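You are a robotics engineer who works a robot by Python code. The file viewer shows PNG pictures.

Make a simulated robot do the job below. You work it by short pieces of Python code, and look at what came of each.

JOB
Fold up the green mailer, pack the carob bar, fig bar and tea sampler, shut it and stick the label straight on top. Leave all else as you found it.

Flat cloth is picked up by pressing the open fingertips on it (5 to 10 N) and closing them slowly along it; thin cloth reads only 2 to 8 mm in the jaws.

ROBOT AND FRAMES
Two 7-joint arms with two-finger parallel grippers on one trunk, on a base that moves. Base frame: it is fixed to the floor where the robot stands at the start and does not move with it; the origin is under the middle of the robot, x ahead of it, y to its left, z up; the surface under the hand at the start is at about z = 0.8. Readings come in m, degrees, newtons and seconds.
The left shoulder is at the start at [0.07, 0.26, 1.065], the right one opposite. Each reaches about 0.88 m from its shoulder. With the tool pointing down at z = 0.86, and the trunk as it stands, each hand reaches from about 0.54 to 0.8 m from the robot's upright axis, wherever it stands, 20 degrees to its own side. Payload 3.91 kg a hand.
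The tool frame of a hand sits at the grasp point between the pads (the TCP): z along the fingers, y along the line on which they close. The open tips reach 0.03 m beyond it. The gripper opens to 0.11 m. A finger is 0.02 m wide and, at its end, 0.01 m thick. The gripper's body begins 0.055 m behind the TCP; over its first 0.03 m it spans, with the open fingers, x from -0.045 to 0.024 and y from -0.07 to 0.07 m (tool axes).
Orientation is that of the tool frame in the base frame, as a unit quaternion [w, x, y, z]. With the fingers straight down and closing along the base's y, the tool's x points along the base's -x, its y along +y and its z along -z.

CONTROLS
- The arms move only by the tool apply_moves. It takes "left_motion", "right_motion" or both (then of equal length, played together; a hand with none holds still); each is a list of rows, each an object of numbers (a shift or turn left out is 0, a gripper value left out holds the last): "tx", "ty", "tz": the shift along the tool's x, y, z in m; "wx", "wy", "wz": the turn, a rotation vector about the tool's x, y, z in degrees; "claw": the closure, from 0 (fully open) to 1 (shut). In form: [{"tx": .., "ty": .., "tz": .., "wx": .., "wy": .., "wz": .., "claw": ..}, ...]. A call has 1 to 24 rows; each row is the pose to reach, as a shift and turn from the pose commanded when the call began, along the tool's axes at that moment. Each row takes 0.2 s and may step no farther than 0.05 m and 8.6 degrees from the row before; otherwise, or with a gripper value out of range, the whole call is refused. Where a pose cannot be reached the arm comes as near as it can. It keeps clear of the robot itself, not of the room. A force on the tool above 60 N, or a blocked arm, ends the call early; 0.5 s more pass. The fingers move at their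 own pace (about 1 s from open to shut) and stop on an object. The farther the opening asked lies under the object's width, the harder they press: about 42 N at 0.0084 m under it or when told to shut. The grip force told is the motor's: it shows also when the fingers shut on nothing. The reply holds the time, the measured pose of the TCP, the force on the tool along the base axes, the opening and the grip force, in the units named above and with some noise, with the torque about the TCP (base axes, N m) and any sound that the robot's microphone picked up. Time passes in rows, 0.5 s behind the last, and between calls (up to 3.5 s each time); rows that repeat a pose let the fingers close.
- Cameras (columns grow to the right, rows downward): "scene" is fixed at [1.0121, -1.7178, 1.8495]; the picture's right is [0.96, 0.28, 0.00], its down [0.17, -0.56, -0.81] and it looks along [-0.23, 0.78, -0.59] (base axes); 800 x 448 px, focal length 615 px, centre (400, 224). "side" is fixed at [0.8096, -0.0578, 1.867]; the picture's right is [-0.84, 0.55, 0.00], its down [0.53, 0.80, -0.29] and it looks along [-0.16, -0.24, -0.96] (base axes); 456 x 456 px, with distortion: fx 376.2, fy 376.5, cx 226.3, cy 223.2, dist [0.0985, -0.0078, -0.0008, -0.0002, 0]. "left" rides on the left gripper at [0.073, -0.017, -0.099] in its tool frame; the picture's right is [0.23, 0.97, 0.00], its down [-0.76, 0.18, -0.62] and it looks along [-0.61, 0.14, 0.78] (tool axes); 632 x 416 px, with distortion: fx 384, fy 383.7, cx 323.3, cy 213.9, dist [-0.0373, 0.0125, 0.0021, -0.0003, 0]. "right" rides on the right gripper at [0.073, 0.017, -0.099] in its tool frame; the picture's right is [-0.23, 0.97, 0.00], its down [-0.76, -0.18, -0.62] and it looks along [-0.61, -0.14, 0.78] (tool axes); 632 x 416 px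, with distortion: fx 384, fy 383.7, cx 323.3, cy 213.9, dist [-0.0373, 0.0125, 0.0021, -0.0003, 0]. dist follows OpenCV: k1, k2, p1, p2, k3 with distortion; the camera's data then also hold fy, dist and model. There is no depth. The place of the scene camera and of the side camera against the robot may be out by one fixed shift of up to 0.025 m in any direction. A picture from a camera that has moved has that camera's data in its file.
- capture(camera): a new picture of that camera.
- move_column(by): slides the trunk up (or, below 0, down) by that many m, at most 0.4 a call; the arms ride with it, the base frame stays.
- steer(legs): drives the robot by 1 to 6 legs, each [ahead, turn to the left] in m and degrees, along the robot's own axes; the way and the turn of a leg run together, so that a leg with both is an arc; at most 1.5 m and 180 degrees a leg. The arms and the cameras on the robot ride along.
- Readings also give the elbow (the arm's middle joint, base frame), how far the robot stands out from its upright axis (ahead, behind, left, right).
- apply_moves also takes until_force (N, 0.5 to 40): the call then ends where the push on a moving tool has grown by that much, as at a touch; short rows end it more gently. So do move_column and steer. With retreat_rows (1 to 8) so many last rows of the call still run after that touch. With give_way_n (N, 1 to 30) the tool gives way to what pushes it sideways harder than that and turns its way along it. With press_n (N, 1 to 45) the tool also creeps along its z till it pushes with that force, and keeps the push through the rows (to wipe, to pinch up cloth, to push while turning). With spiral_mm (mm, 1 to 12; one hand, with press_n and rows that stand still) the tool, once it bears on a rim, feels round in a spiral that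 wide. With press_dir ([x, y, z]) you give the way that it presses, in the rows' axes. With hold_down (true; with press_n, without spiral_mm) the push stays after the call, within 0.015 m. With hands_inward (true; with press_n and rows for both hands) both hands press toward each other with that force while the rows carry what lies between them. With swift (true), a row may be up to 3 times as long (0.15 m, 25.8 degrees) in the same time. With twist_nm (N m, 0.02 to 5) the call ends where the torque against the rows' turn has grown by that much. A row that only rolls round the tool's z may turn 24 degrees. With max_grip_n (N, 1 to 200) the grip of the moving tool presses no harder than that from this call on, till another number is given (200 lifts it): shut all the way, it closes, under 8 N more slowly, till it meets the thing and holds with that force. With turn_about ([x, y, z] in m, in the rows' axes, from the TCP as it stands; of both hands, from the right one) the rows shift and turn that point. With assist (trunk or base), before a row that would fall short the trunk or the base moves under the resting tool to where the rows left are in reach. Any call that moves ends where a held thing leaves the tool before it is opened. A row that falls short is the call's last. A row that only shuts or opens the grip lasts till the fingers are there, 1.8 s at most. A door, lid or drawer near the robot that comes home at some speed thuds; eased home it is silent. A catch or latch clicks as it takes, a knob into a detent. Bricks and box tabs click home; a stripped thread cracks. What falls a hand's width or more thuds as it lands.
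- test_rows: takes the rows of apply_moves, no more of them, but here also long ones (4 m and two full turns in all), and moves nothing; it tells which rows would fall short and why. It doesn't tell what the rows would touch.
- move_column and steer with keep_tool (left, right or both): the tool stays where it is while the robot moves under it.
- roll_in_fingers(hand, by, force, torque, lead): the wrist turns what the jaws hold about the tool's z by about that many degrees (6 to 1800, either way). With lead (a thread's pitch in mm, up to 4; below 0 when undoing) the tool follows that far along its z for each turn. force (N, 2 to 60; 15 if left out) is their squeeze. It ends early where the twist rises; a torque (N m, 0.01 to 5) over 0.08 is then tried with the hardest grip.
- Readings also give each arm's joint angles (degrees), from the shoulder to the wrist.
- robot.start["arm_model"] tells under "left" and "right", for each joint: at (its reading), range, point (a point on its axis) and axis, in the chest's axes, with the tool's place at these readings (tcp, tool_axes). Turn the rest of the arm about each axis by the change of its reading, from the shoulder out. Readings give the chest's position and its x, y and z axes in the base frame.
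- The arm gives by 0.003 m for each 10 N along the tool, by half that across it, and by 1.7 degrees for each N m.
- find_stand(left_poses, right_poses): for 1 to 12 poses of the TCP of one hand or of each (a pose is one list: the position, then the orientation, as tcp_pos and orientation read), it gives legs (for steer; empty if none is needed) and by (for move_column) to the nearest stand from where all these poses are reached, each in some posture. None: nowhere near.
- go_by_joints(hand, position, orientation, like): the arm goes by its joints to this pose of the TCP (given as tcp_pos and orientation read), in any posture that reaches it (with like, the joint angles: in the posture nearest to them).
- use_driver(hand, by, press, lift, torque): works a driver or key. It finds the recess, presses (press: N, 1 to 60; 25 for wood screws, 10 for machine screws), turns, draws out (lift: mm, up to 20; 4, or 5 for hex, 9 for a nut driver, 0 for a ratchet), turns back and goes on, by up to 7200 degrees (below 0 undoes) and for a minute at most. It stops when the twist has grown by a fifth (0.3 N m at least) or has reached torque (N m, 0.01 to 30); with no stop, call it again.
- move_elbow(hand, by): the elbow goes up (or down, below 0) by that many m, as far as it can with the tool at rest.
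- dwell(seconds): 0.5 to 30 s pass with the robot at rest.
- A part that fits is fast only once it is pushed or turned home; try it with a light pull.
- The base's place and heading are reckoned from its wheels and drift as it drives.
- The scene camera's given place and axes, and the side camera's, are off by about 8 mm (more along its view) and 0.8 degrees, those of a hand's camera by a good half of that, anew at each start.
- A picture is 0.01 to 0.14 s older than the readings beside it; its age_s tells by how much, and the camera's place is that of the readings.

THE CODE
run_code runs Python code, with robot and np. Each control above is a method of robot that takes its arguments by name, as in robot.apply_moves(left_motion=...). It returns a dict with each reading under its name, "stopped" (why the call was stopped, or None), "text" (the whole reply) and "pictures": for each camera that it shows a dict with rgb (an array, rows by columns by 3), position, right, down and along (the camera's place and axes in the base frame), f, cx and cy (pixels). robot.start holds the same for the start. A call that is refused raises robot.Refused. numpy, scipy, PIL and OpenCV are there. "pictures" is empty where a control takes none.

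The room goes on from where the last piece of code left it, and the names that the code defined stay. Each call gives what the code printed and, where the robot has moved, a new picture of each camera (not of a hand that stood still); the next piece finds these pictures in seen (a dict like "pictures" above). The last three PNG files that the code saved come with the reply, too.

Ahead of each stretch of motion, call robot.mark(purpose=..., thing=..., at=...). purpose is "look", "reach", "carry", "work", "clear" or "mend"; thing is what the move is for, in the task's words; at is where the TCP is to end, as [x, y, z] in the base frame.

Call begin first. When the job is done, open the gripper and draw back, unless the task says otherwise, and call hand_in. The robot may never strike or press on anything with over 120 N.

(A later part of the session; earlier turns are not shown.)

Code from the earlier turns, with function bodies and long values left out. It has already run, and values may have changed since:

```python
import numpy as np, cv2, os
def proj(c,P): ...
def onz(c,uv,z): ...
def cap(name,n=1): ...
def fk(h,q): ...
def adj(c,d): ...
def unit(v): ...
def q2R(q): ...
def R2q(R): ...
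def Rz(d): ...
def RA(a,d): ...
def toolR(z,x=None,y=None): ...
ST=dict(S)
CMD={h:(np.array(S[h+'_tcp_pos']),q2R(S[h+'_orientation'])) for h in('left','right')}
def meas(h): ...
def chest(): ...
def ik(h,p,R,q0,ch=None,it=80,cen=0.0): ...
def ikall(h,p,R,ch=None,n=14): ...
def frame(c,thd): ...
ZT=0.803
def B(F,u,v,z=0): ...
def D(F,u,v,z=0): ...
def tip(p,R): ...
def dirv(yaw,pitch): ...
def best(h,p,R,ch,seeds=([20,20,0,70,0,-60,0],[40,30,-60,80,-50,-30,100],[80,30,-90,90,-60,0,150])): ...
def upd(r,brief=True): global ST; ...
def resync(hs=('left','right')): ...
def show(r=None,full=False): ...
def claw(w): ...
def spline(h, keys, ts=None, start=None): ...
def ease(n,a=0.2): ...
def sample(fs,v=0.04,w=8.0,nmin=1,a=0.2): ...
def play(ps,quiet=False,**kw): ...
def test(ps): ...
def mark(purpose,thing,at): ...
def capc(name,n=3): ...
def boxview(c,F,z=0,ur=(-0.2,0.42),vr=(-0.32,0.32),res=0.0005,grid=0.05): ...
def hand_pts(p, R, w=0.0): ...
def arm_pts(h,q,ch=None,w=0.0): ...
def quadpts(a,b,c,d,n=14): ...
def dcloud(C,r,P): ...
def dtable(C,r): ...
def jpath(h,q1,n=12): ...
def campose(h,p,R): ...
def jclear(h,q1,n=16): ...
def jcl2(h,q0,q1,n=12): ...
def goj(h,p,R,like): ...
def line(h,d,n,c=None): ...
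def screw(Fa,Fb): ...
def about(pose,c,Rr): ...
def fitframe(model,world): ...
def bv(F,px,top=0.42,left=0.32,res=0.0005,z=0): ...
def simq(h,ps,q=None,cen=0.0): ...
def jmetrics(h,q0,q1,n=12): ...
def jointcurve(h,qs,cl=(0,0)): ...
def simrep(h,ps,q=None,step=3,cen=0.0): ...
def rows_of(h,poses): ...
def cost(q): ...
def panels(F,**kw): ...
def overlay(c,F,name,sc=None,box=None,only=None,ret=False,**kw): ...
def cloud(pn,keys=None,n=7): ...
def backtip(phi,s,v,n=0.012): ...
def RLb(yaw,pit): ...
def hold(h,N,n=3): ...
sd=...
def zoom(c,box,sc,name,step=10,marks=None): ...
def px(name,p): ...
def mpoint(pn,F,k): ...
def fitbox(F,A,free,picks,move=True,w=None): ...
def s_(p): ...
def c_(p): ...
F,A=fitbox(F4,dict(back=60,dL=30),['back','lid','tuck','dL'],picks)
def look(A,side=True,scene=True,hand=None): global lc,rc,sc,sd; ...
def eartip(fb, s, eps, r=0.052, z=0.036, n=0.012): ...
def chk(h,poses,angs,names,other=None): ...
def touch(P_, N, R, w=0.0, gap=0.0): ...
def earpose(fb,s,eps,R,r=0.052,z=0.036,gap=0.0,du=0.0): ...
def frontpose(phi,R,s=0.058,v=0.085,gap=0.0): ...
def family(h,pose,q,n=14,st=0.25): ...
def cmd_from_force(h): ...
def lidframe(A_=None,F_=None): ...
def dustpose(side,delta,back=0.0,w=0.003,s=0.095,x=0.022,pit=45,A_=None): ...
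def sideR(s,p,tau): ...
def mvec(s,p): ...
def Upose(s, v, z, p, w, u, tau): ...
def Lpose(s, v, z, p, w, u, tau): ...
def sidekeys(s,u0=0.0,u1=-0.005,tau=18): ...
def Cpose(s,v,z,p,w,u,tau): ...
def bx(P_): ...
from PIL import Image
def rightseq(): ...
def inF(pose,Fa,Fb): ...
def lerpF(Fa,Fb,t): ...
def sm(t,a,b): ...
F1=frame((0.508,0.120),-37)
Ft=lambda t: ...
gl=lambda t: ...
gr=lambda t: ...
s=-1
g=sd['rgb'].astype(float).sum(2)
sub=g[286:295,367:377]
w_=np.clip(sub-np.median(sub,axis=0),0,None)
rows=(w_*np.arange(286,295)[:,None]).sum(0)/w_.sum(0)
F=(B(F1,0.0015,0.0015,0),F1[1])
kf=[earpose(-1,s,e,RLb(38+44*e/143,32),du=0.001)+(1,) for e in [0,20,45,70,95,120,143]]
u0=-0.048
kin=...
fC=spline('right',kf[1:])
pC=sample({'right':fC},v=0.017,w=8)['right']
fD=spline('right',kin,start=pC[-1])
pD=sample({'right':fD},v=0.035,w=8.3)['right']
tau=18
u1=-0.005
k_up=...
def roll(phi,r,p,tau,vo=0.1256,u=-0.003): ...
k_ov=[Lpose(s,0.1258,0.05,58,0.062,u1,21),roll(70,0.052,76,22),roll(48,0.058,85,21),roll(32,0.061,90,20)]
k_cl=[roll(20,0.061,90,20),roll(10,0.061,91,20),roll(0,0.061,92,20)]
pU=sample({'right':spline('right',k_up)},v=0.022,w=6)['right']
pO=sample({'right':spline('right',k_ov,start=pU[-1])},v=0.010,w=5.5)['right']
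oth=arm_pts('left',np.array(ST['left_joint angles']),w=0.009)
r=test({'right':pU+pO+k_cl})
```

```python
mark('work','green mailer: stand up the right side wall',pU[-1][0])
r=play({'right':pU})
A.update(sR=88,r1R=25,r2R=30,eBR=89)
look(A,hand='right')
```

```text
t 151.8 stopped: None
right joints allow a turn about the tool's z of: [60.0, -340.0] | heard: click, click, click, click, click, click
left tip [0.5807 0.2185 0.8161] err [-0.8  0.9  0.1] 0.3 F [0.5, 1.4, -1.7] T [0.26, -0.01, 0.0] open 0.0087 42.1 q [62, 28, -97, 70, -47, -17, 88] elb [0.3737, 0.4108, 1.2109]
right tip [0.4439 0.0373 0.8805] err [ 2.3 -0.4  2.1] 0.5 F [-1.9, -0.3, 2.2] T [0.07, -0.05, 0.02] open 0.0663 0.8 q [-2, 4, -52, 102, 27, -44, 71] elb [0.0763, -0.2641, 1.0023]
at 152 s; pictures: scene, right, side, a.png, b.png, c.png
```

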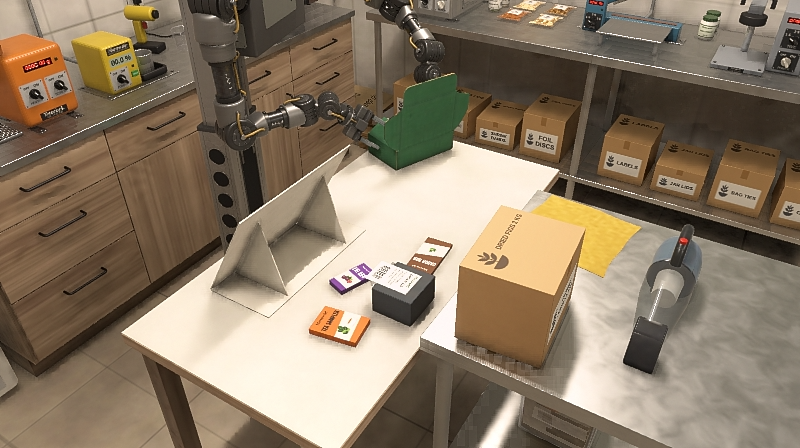

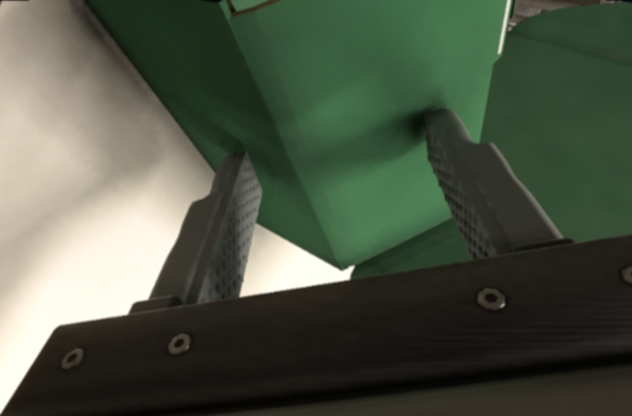

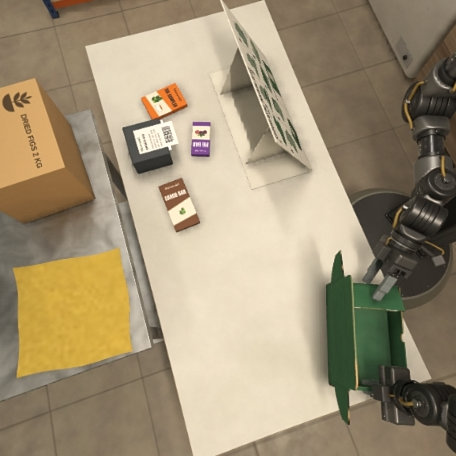

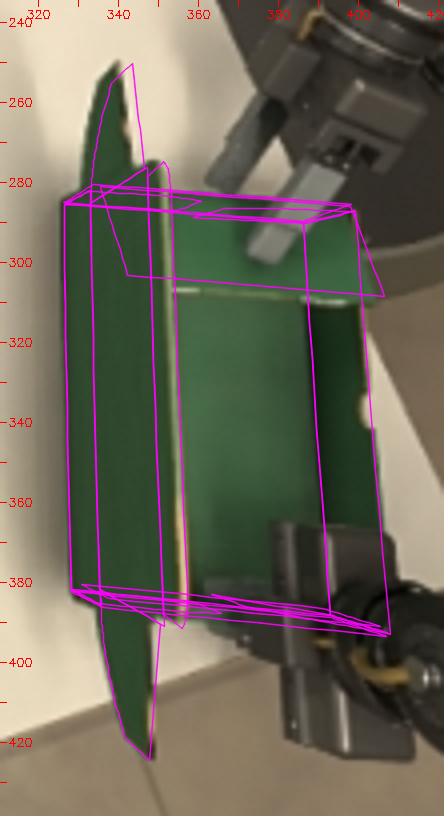

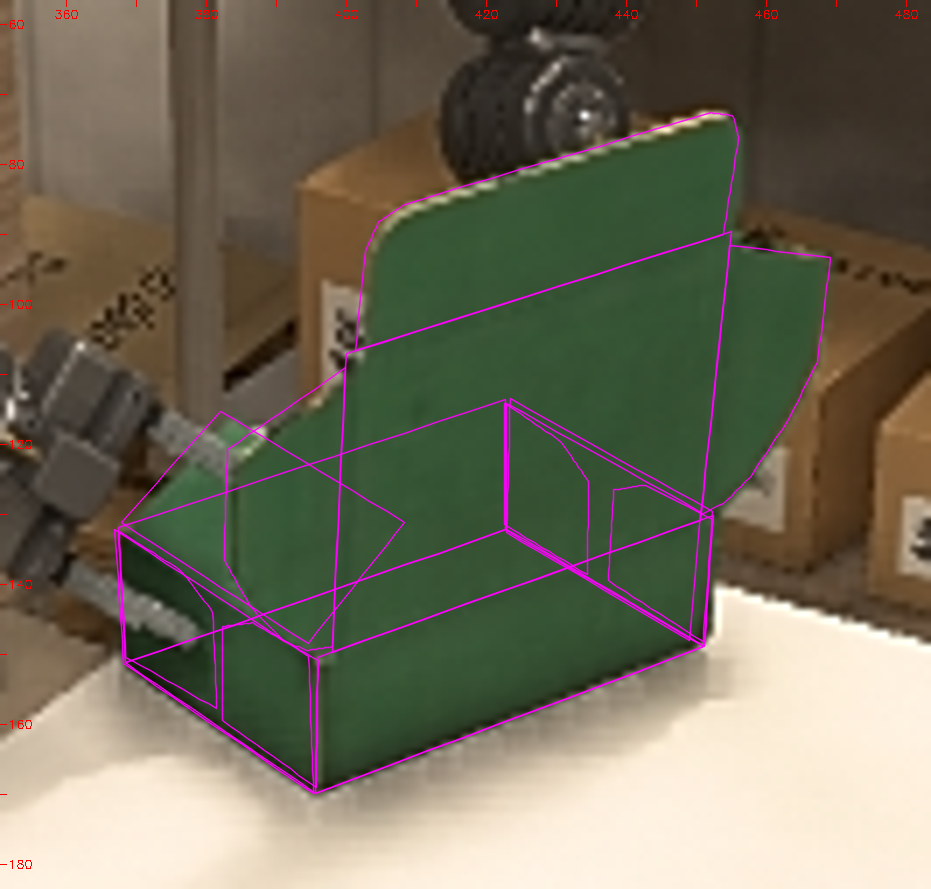

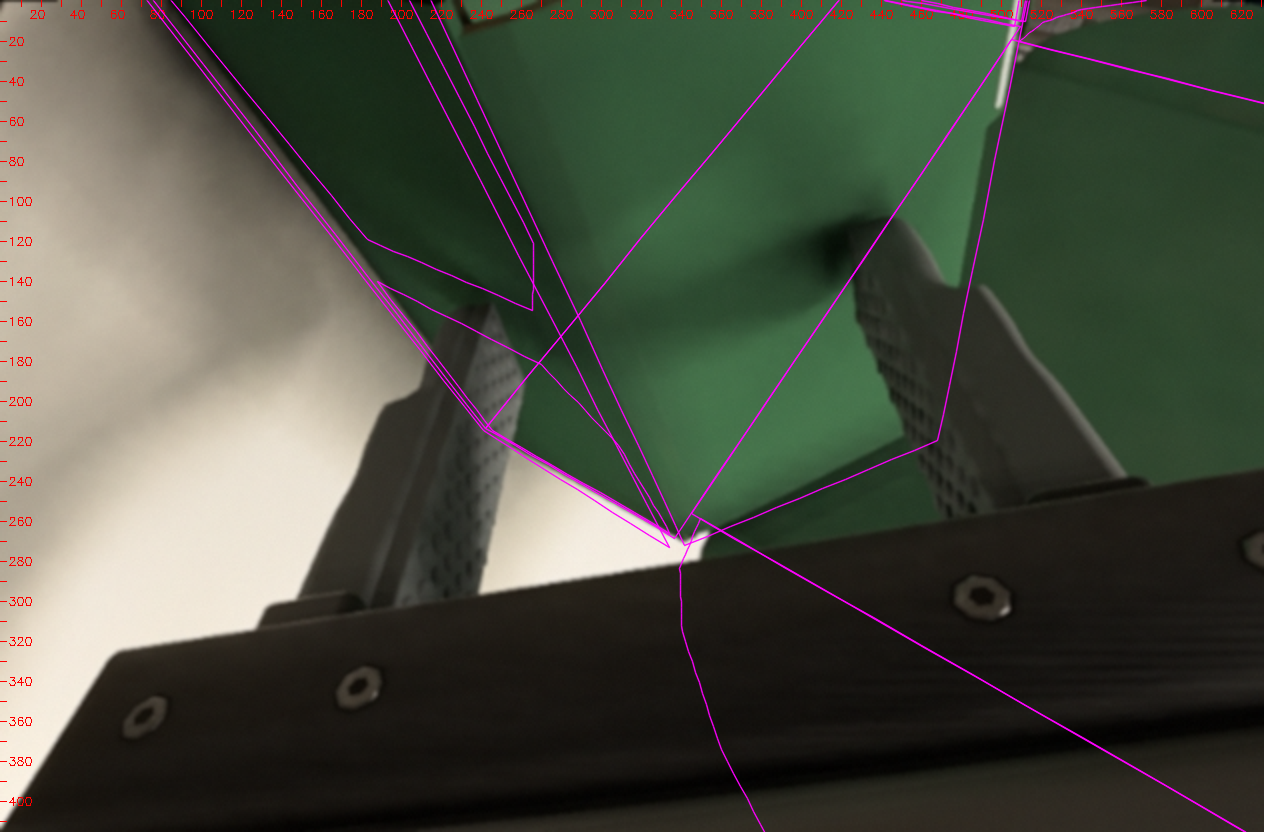

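```python
k_ov=[Lpose(s,0.1258,0.05,58,0.062,u1,21),roll(70,0.054,76,22),roll(50,0.061,85,21),roll(33,0.0625,90,20)]
pO=sample({'right':spline('right',k_ov)},v=0.010,w=5.5)['right']
mark('work','green mailer: roll the right wall over',pO[-1][0])
r=play({'right':pO})
A.update(sR=90,r1R=75,r2R=73,eBR=90)
look(A,hand='right')
print(bx(meas('right')[0]+0.03*meas('right')[1][:,2]),F[1].T@np.array(ST['right_contact_force']))
```

```text
t 155.5 stopped: None
right joints allow a turn about the tool's z of: [10.0, -190.0]
left tip [0.5809 0.2176 0.8173] err [-0.6 -0.   1.3] 0.3 F [-0.9, -0.5, -1.4] T [0.26, -0.08, -0.02] open 0.0087 42.1 q [62, 28, -97, 71, -47, -17, 88] elb [0.3737, 0.4108, 1.2109]
right tip [0.4451 0.0389 0.8296] err [-0.  -0.1  2.5] 0.4 F [0.3, 1.8, 1.9] T [0.08, -0.05, 0.03] open 0.0427 0.8 q [26, -8, -74, 73, 41, -96, 68] elb [0.2428, -0.1776, 1.0517]
[-0.0029 -0.1041  0.0266] [-0.8437  1.6181  1.9   ]
at 156 s; pictures: scene, right, side, a.png, b.png, c.png
```

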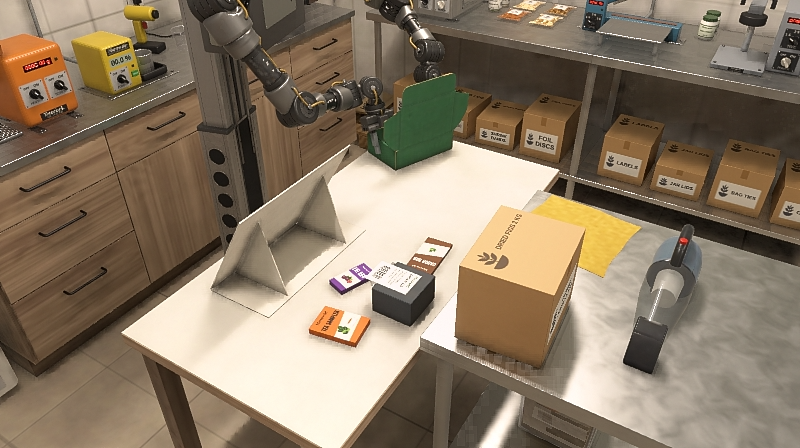

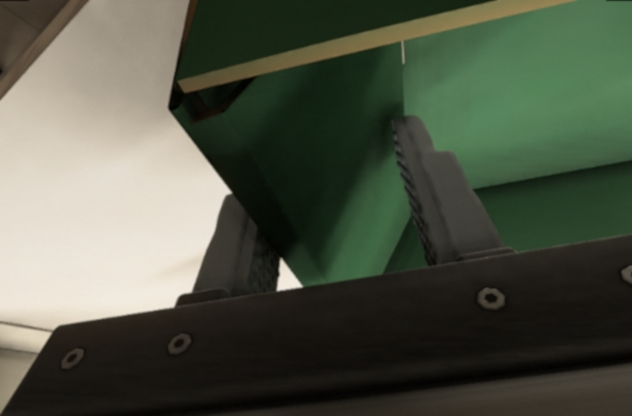

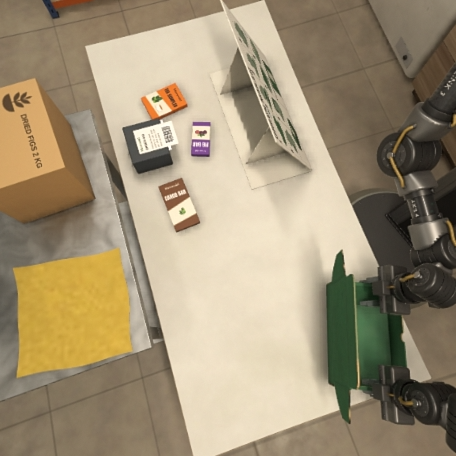

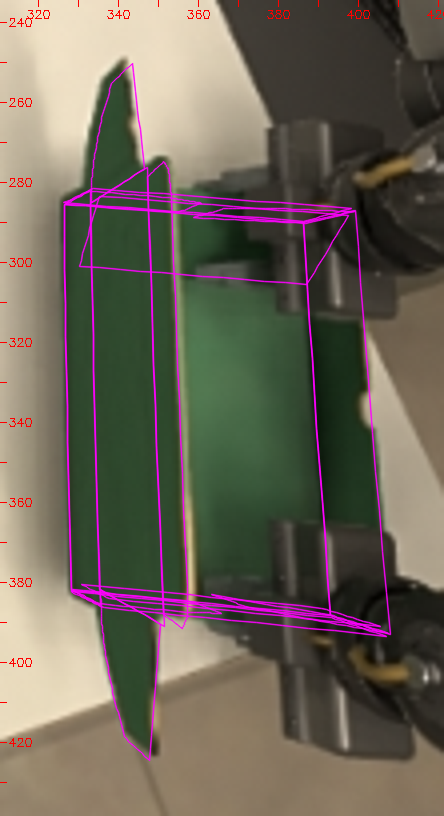

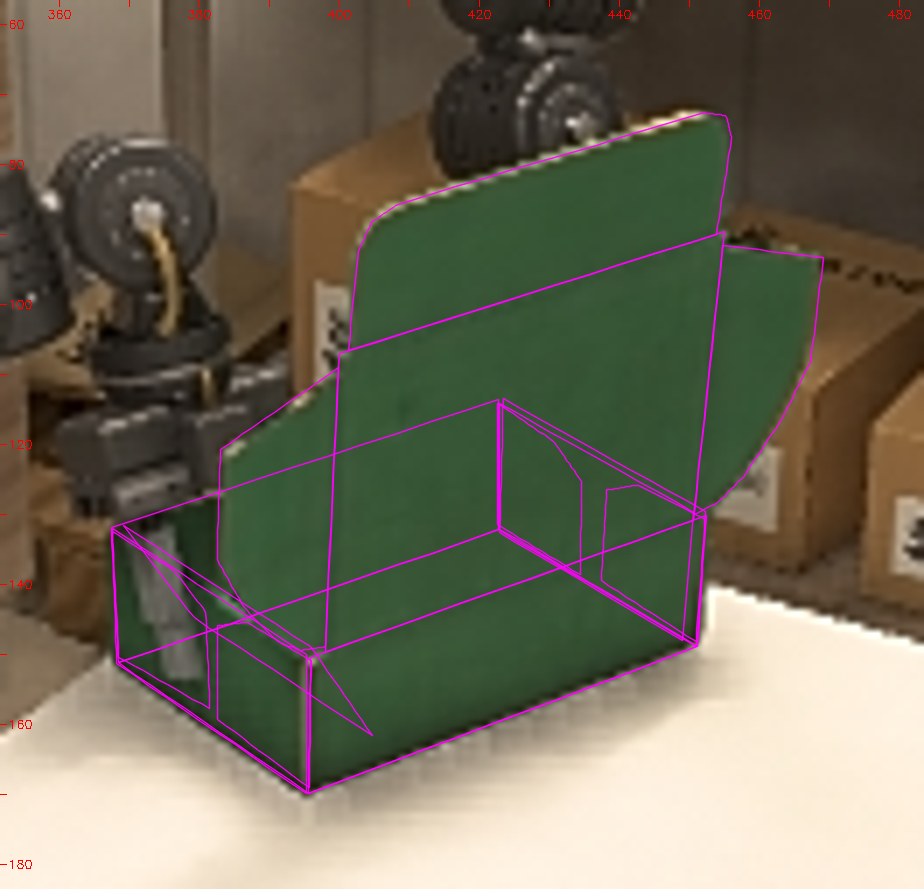

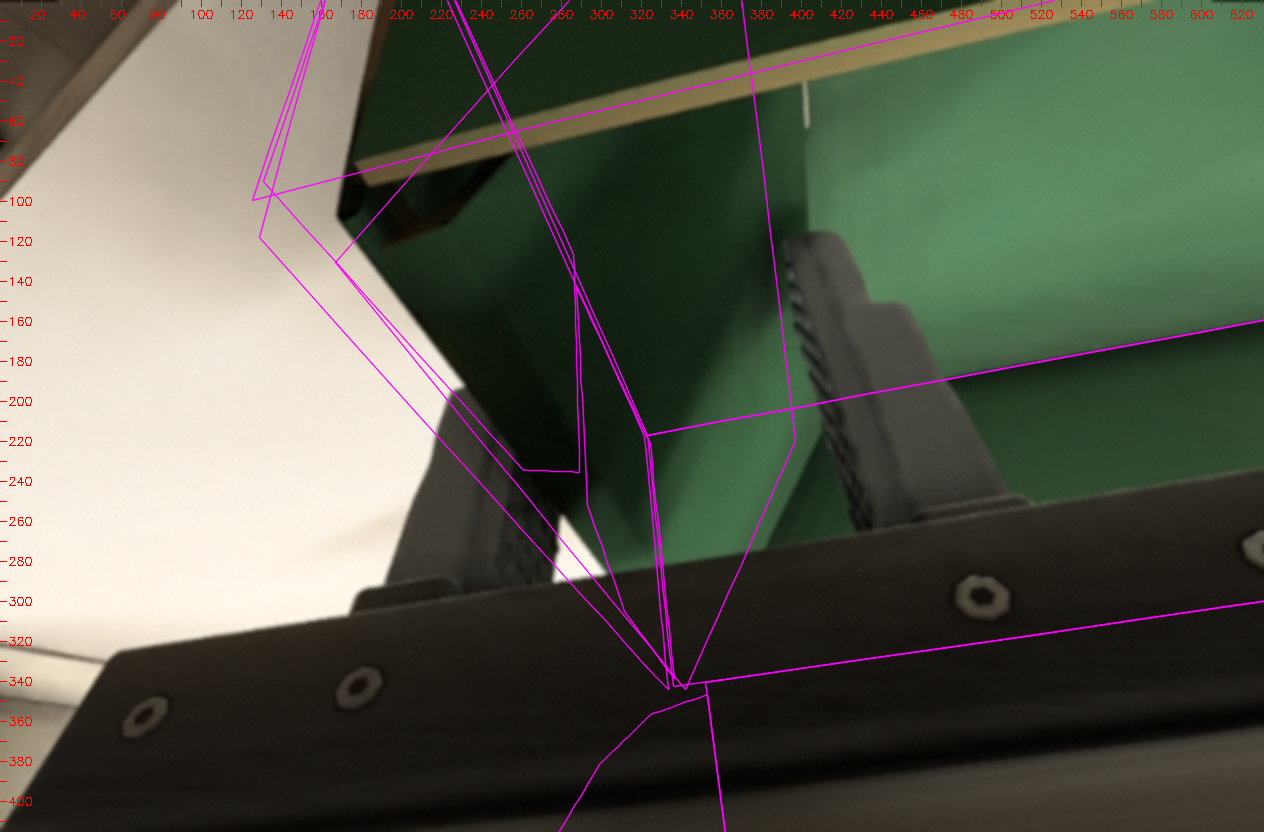

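```python
p,R=meas('right');w=ST['right_opening']
rc=cap('right',3);c2=dict(rc);c2['rgb']=np.clip((rc['rgb']/255.)**0.55*255,0,255).astype(np.uint8)
a=zoom(c2,(150,20,520,320),3,'c.png')
for sy in(-1,1):
    for x,y,z in((0.01,w/2,0.03),(0.01,w/2+0.01,0.03),(-0.01,w/2,0.03),(0.01,w/2,0.0),(0.01,w/2,-0.03)):
        uv=(proj(rc,p+R@np.array([x,sy*y,z]))[0]-np.array([150,20])+0.5)*3
        cv2.circle(a,tuple(int(v) for v in uv),4,(255,0,0),1)
Image.fromarray(a).save('c.png')
```

```text
at 156 s; pictures: c.png
```

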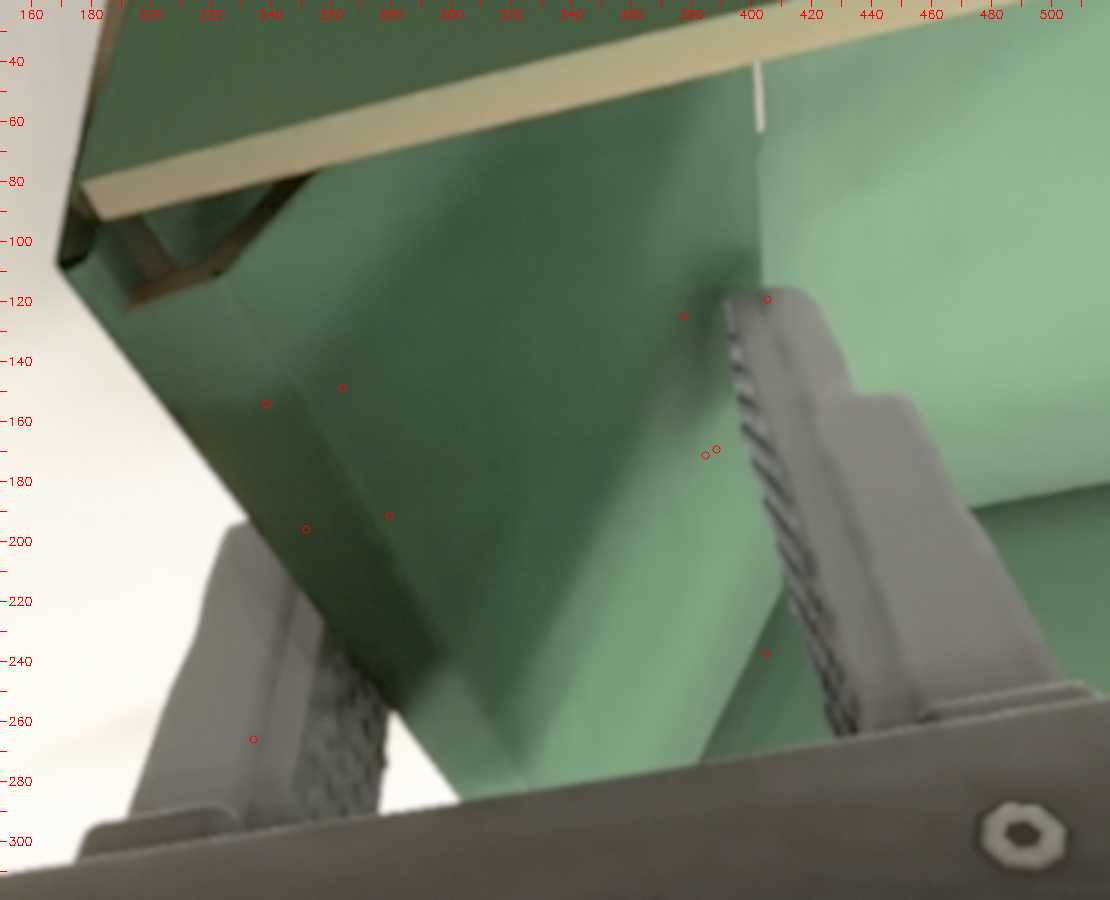

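```python
phs=[29,24.5,20,16,12,8,4,0]
pK=[roll(ph,0.0608,90+2.5*max(0,(16-ph)/16),20) for ph in phs]
pK+=[pK[-1][:2]+(claw(0.004),),pK[-1][:2]+(1.0,)]
print([round(0.11*(1-k[2]),4) for k in pK])
mark('work','green mailer: press the right wall tabs home',pK[-1][0])
r=play({'right':pK},until_force=16)
def rep(h):
    p,R=meas(h);print(h,'tipbox',bx(p+0.03*R[:,2]).round(4),'F',(F[1].T@np.array(ST[h+'_contact_force'])).round(1),'w',ST[h+'_opening'],ST[h+'_finger_force'])
rep('right');rep('left')
def gam(c,g=0.55):
    c2=dict(c);c2['rgb']=np.clip((c['rgb']/255.)**g*255,0,255).astype(np.uint8);return c2
zoom(gam(cap('right',3)),(150,20,520,320),3,'c.png');
```

```text
[np.float64(0.0384), np.float64(0.0341), np.float64(0.0297), np.float64(0.0257), np.float64(0.0216), np.float64(0.0175), np.float64(0.0132), np.float64(0.009), 0.004, 0.0]
t 157.6 stopped: stopped in row 8 (right hand): the force on the tool changed by as much as was asked; the commanded pose now lies on the row's line, as far along as the tool got
right joints allow a turn about the tool's z of: [20.0, -230.0] | stopped in row 8 (right hand): the force on the tool changed by as much as was asked; the commanded pose now lies on the row's line, as far along as the tool got
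left tip [0.5827 0.2189 0.8135] err [ 1.2  1.4 -2.5] 0.3 F [2.1, 2.6, -3.3] T [0.1, 0.01, 0.02] open 0.0087 42.0 q [62, 28, -97, 70, -46, -17, 88] elb [0.3735, 0.4135, 1.2106]
right tip [0.4399 0.0298 0.8258] err [0. 0. 0.] 0.0 F [-2.7, -3.1, 3.3] T [0.34, -0.22, 0.04] open 0.0176 31.4 q [25, -6, -75, 76, 41, -96, 69] elb [0.2363, -0.1924, 1.0486]
right tipbox [-0.0016 -0.1145  0.0228] F [-0.3 -4.1  3.3] w 0.0176 31.4
left tipbox [-0.0014  0.1225  0.0105] F [ 0.1  3.3 -3.3] w 0.0087 42.0
at 158 s; pictures: scene, right, side, c.png
```

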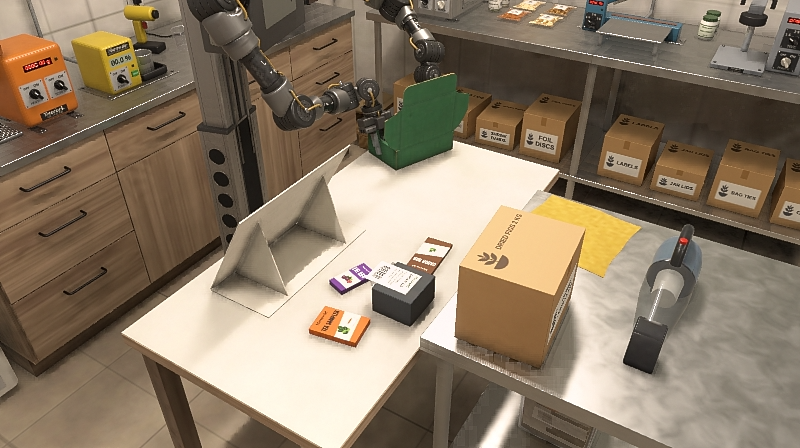

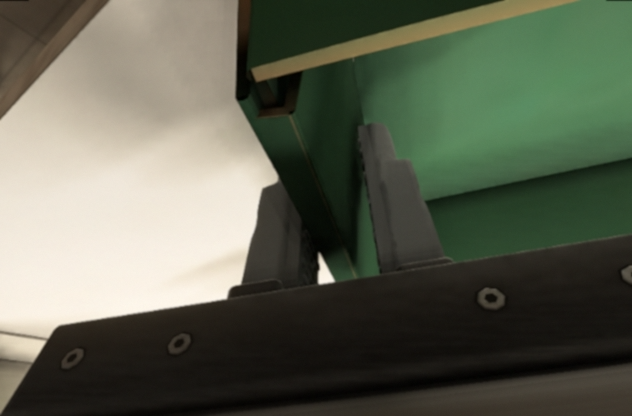

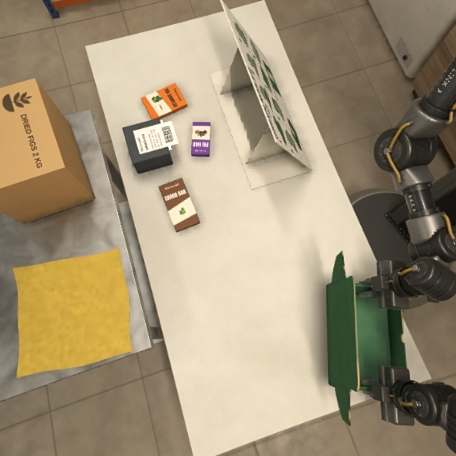

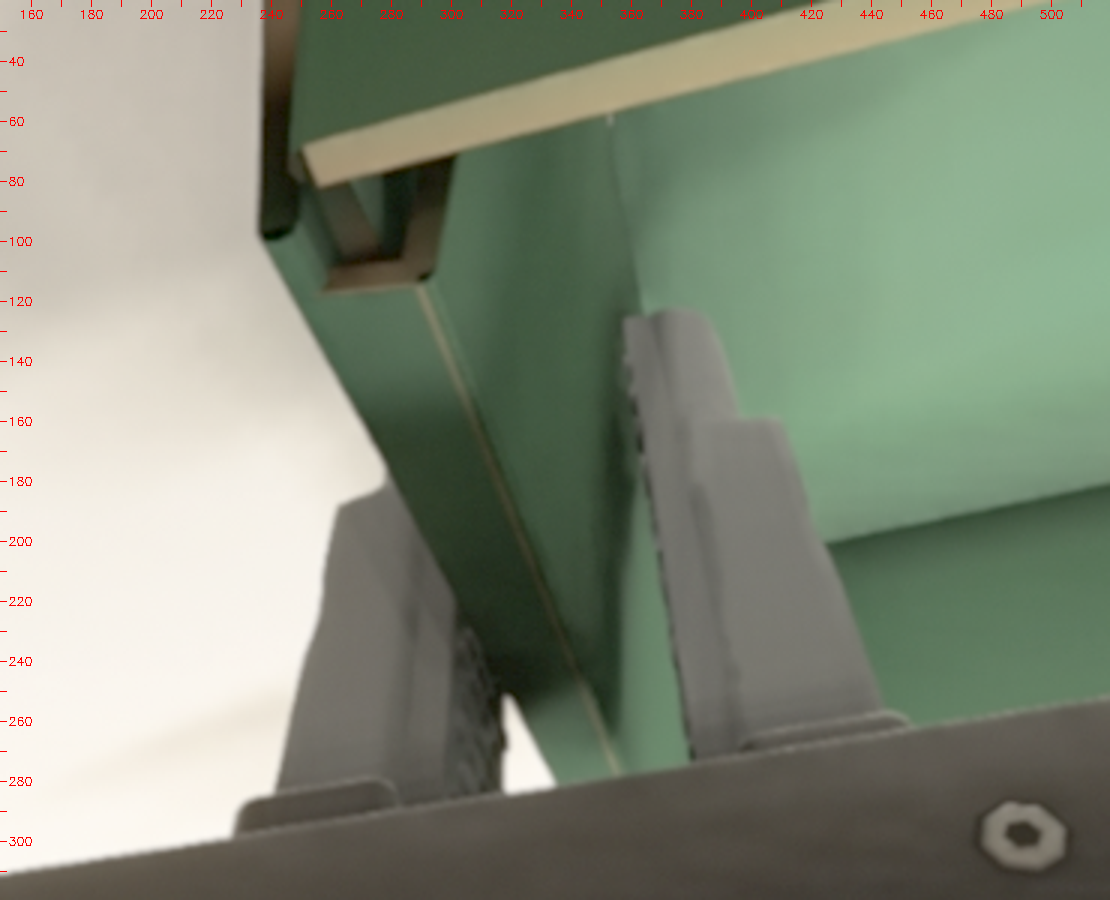

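```python
cmd_from_force('left');cmd_from_force('right')
p0,R0=CMD['right'];print(bx(p0+0.03*R0[:,2]))
pK=[(p0+D(F,0,-dv,dz),R0,1.0) for dv,dz in((0.001,0.0003),(0.002,0.0006),(0.003,0.0008),(0.004,0.001),(0.0047,0.001),(0.0047,0.001))]
r=play({'right':pK})
rep('right');rep('left')
zoom(gam(cap('right',3)),(150,20,520,320),3,'c.png');
```

```text
[-0.0014 -0.1138  0.0218]
t 159.5 stopped: None
right joints allow a turn about the tool's z of: [40.0, -230.0]
left tip [0.5825 0.218  0.8153] err [ 0.2 -0.6  0.8] 0.1 F [2.4, 2.5, -0.6] T [0.15, 0.02, -0.04] open 0.0087 41.7 q [62, 28, -97, 70, -46, -17, 88] elb [0.3726, 0.4119, 1.2107]
right tip [0.4367 0.0272 0.8275] err [-0.5  1.3  1.7] 1.3 F [-2.8, -2.9, 3.3] T [-0.12, 0.08, 0.07] open 0.0087 42.6 q [26, -6, -76, 76, 41, -98, 69] elb [0.2408, -0.1935, 1.0504]
right tipbox [-0.0026 -0.1185  0.0245] F [-0.5 -4.   3.3] w 0.0087 42.6
left tipbox [-0.001   0.1216  0.0123] F [ 0.4  3.4 -0.6] w 0.0087 41.7
at 160 s; pictures: scene, right, side, c.png
```

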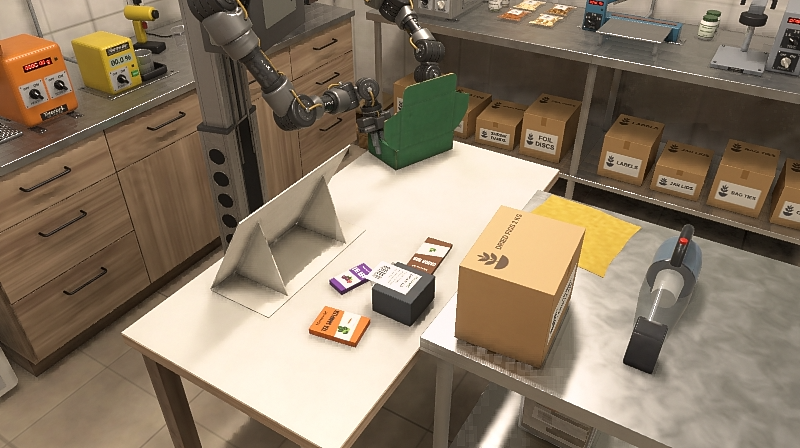

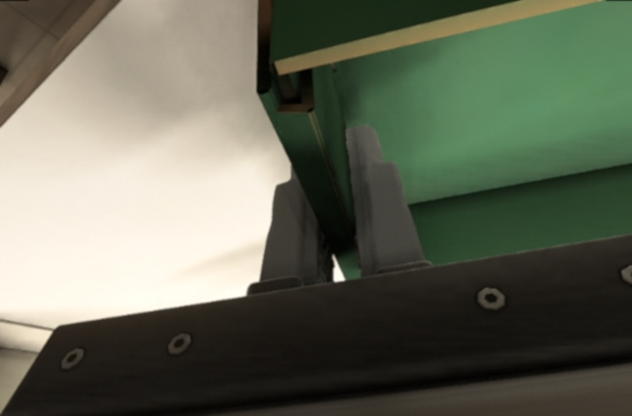

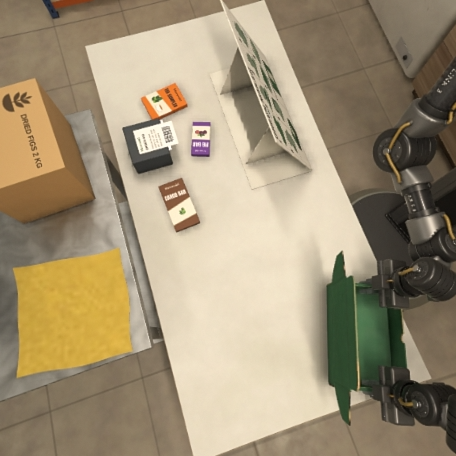

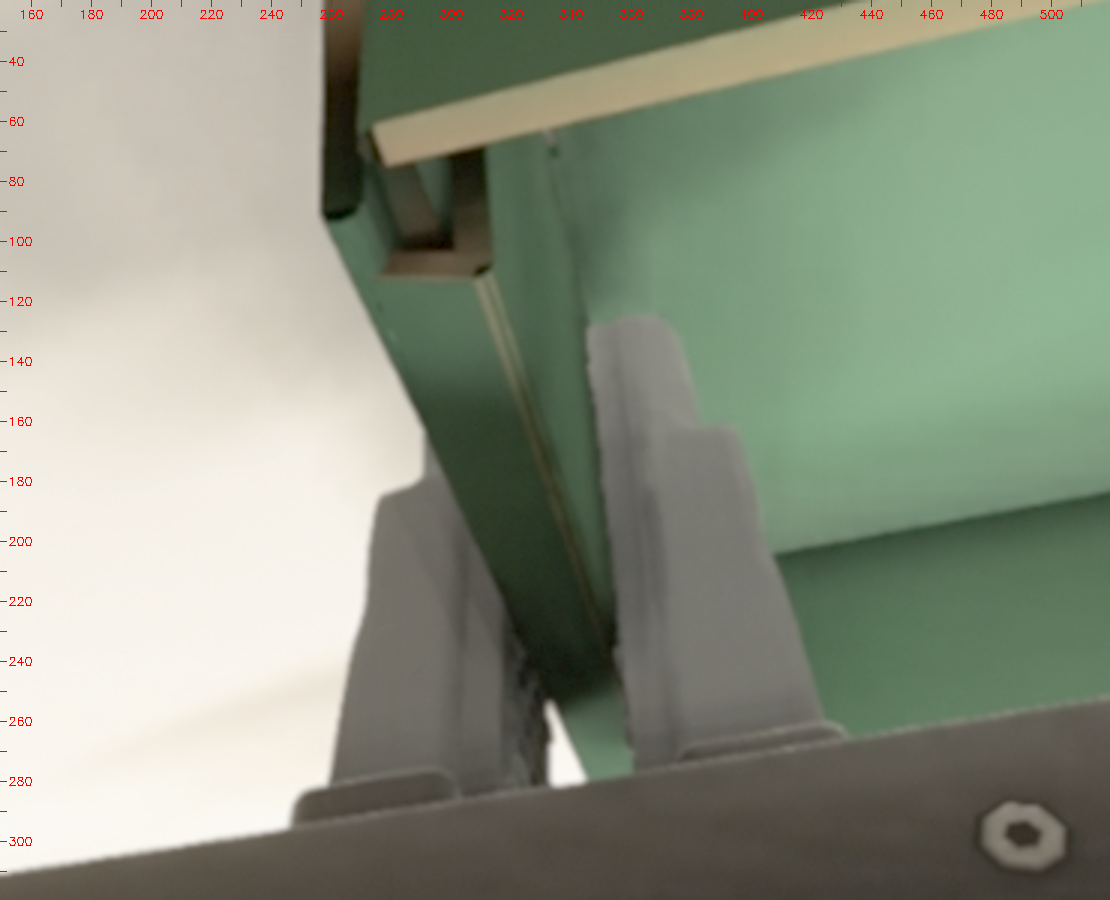

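```python
cmd_from_force('right')
C_=lambda v,z,p,w: Cpose(-1,v,z,p,w,-0.002,18)
pK=[Cpose(-1,0.1192,0.0245,92.5,0.02,-0.002,20),Cpose(-1,0.1195,0.024,92.5,0.02,-0.002,19.5),C_(0.1203,0.018,93.5,0.02),C_(0.1215,0.0125,93.5,0.02),C_(0.1245,0.0115,93.5,0.02),C_(0.127,0.011,93.5,0.02),C_(0.1285,0.010,93.5,0.02),C_(0.1293,0.009,93.5,0.02)]
r=play({'right':pK})
rep('right');rep('left')
zoom(gam(cap('right',3)),(150,20,520,320),3,'c.png');zoom(gam(cap('left',3)),(270,20,480,200),4,'b.png');
```

```text
t 161.4 stopped: None
right joints allow a turn about the tool's z of: [10.0, -200.0]
left tip [0.5786 0.2171 0.8132] err [-3.6 -1.4 -1.3] 0.4 F [-1.9, -1.8, -0.7] T [-0.1, -0.18, 0.07] open 0.0087 42.1 q [62, 28, -96, 70, -47, -17, 88] elb [0.3753, 0.412, 1.2156]
right tip [0.4331 0.0197 0.8128] err [2.2 1.2 0.8] 0.7 F [1.9, 2.3, 1.1] T [0.1, -0.05, 0.0] open 0.0201 1.4 q [24, -7, -72, 73, 40, -97, 66] elb [0.2359, -0.1851, 1.0433]
right tipbox [-0.001  -0.1267  0.0098] F [0.1 3.  1.1] w 0.0201 1.4
left tipbox [-0.0035  0.1186  0.0102] F [-0.4 -2.6 -0.7] w 0.0087 42.1
at 161 s; pictures: scene, right, side, c.png, b.png
```

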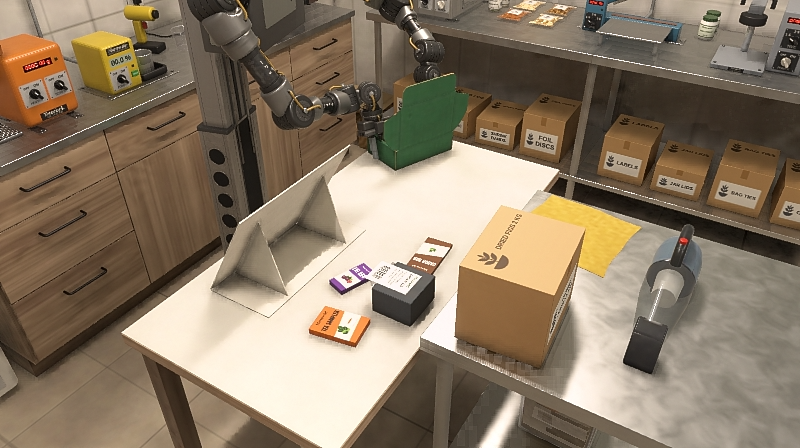

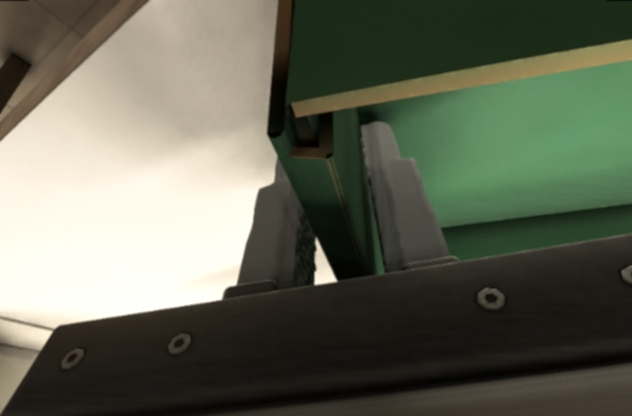

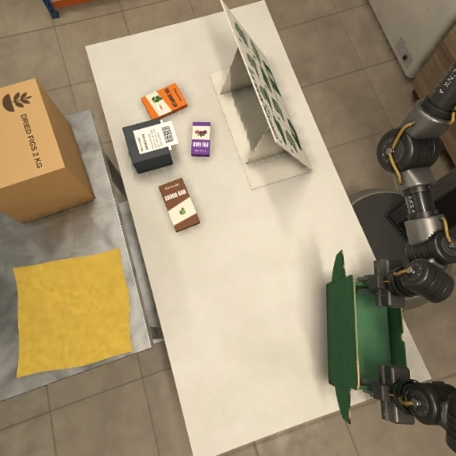

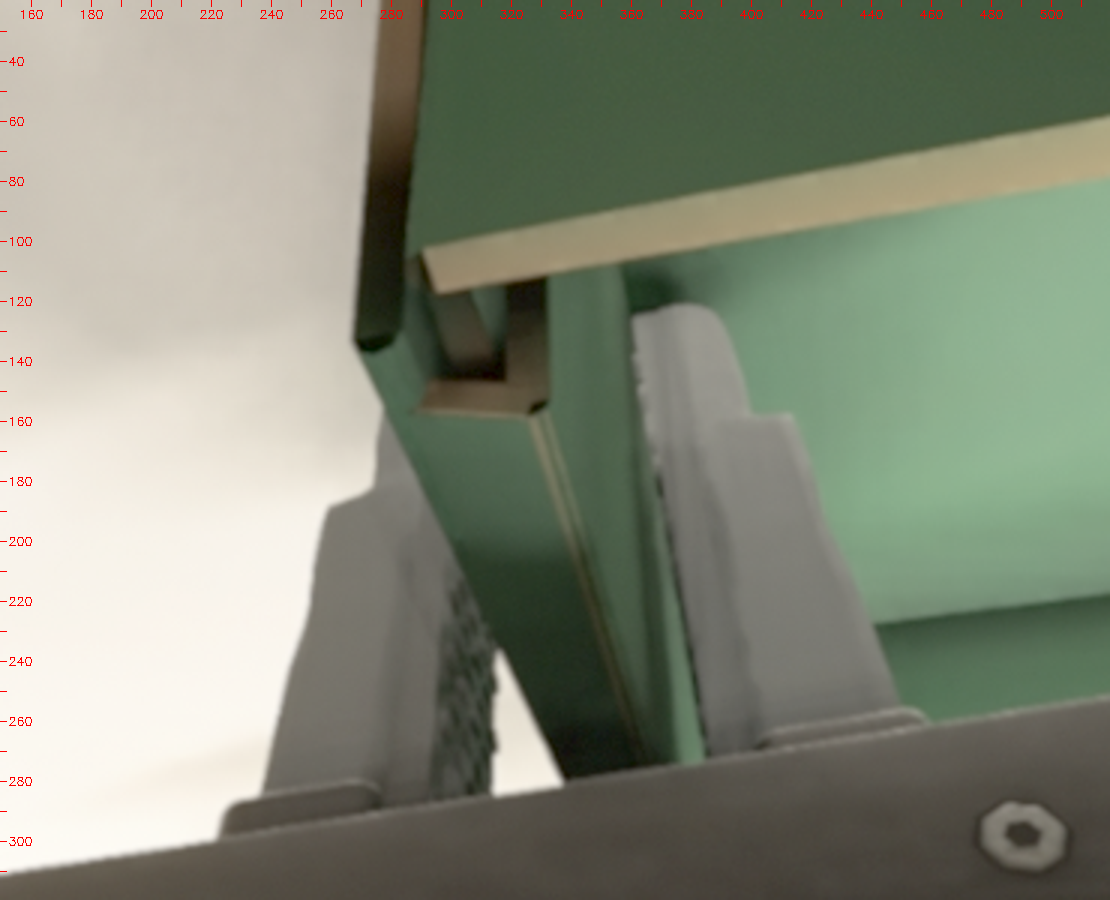

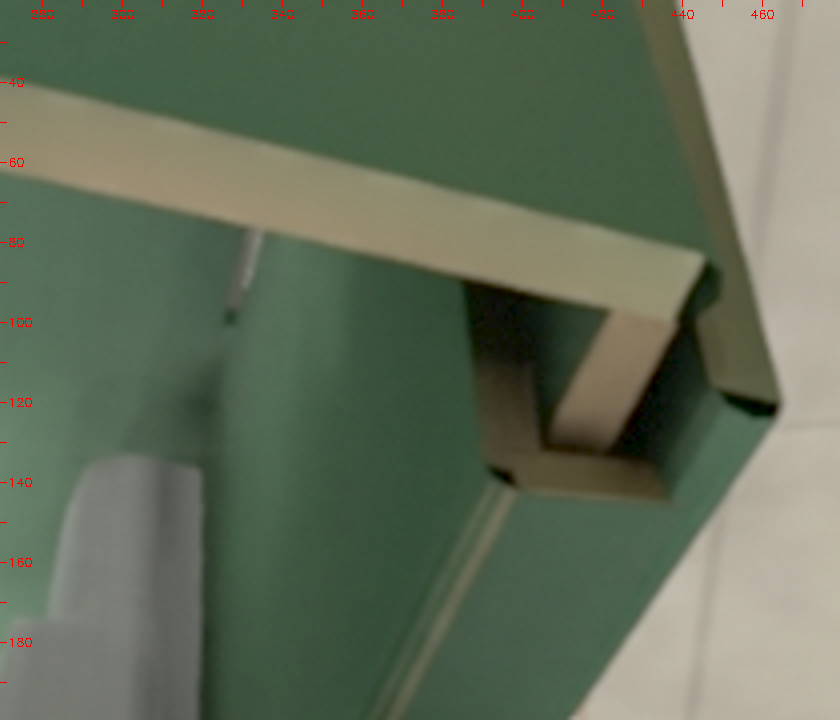

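```python
pK=[C_(0.1315,0.009,93.5,0.02),C_(0.1335,0.009,93.5,0.02),C_(0.1352,0.009,93.5,0.02)]
r=play({'right':pK})
rep('right');rep('left')
zoom(gam(cap('right',3)),(150,20,520,320),3,'c.png');
```

```text
t 162.3 stopped: None
right joints allow a turn about the tool's z of: [30.0, -210.0]
left tip [0.579  0.2143 0.8147] err [-3.1 -4.1  0.2] 0.6 F [-4.8, -8.1, -0.6] T [-0.06, -0.11, 0.13] open 0.0087 41.9 q [61, 28, -96, 71, -47, -17, 88] elb [0.377, 0.412, 1.2108]
right tip [0.4317 0.016  0.8124] err [4.1 2.  0.4] 1.2 F [4.9, 7.7, 0.9] T [0.27, -0.17, 0.06] open 0.0205 4.3 q [24, -6, -73, 75, 40, -97, 66] elb [0.231, -0.1907, 1.0465]
right tipbox [ 0.0001 -0.1305  0.0094] F [-0.7  9.1  0.9] w 0.0205 4.3
left tipbox [-0.0015  0.1166  0.0117] F [ 1.  -9.4 -0.6] w 0.0087 41.9
at 162 s; pictures: scene, right, side, c.png
```

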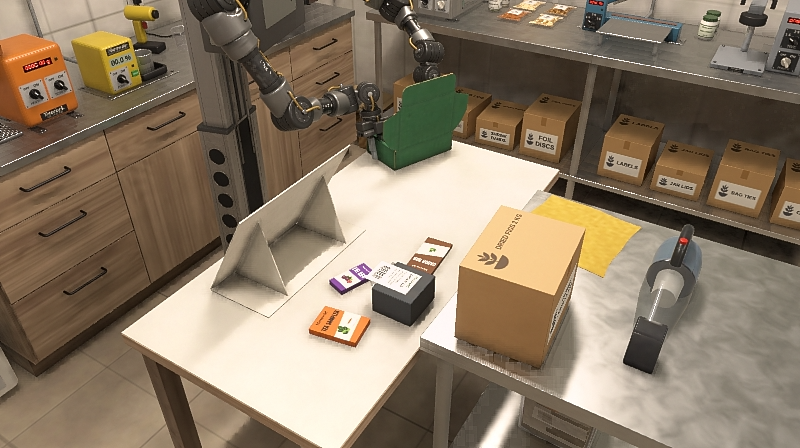

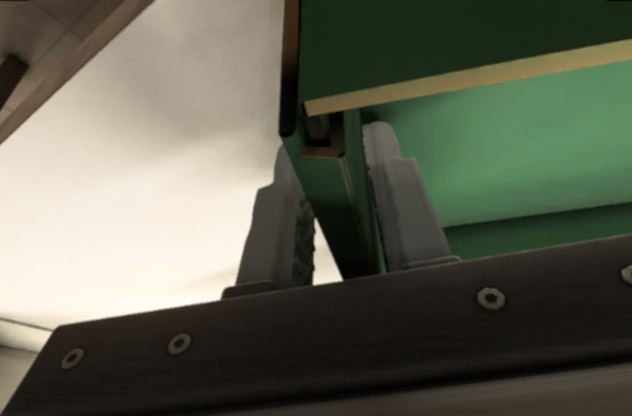

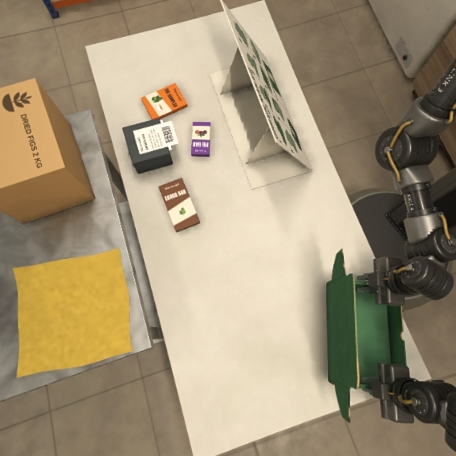

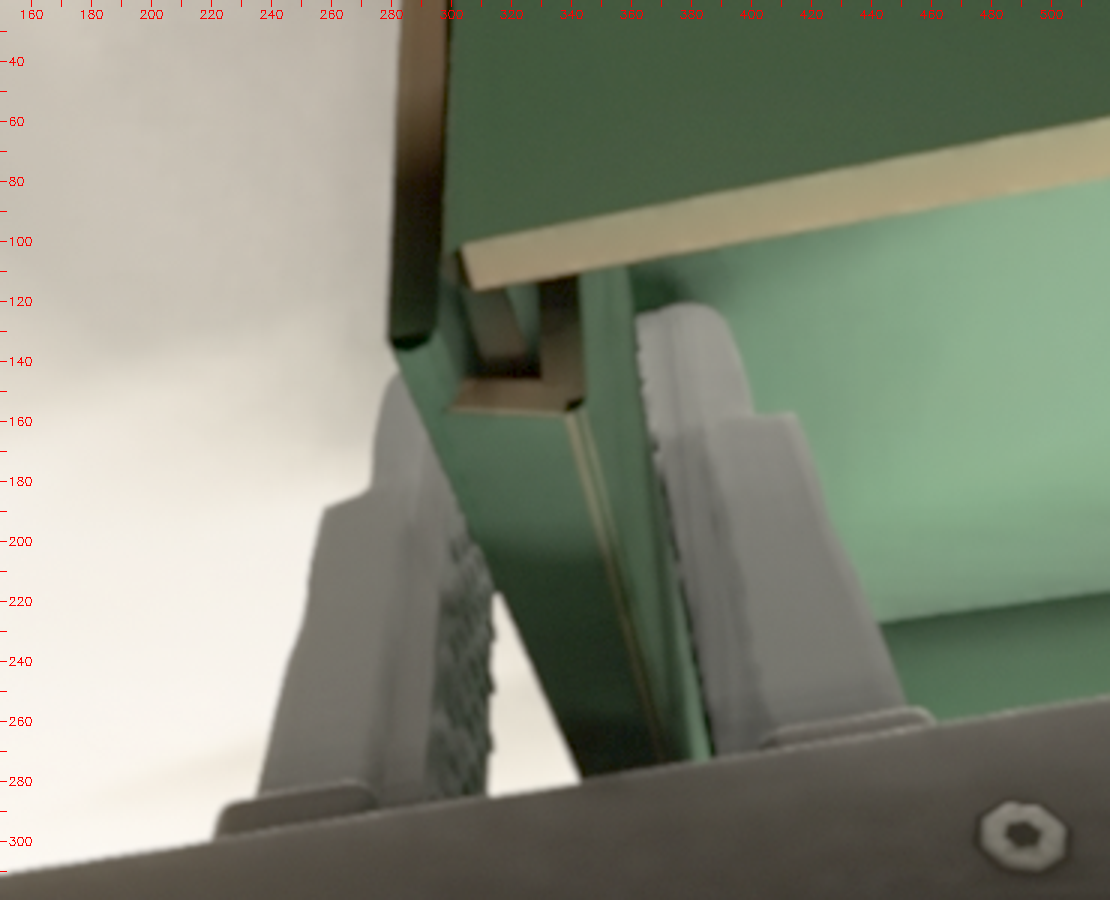

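```python
pK=[C_(0.1352,0.0072,93.5,0.02),C_(0.1352,0.0055,93.5,0.02),C_(0.1348,0.004,93.5,0.02)]
r=play({'right':pK})
rep('right');rep('left')
zoom(gam(cap('right',3)),(150,20,520,320),3,'c.png');
```

```text
t 163.4 stopped: None
right joints allow a turn about the tool's z of: [20.0, -220.0]
left tip [0.5789 0.2144 0.8147] err [-3.3 -4.1  0.2] 0.4 F [-4.2, -8.6, -2.1] T [0.23, 0.03, 0.32] open 0.0087 41.8 q [61, 28, -96, 71, -47, -17, 88] elb [0.377, 0.412, 1.2108]
right tip [0.4315 0.0177 0.8102] err [3.6 3.4 3.2] 1.4 F [5.5, 7.9, 4.1] T [0.25, -0.11, 0.04] open 0.0204 4.6 q [24, -6, -73, 74, 40, -96, 66] elb [0.2306, -0.1914, 1.041]
right tipbox [-0.0011 -0.1292  0.0072] F [-0.4  9.6  4.1] w 0.0204 4.6
left tipbox [-0.0017  0.1166  0.0117] F [ 1.8 -9.4 -2.1] w 0.0087 41.8
at 163 s; pictures: scene, side, c.png
```

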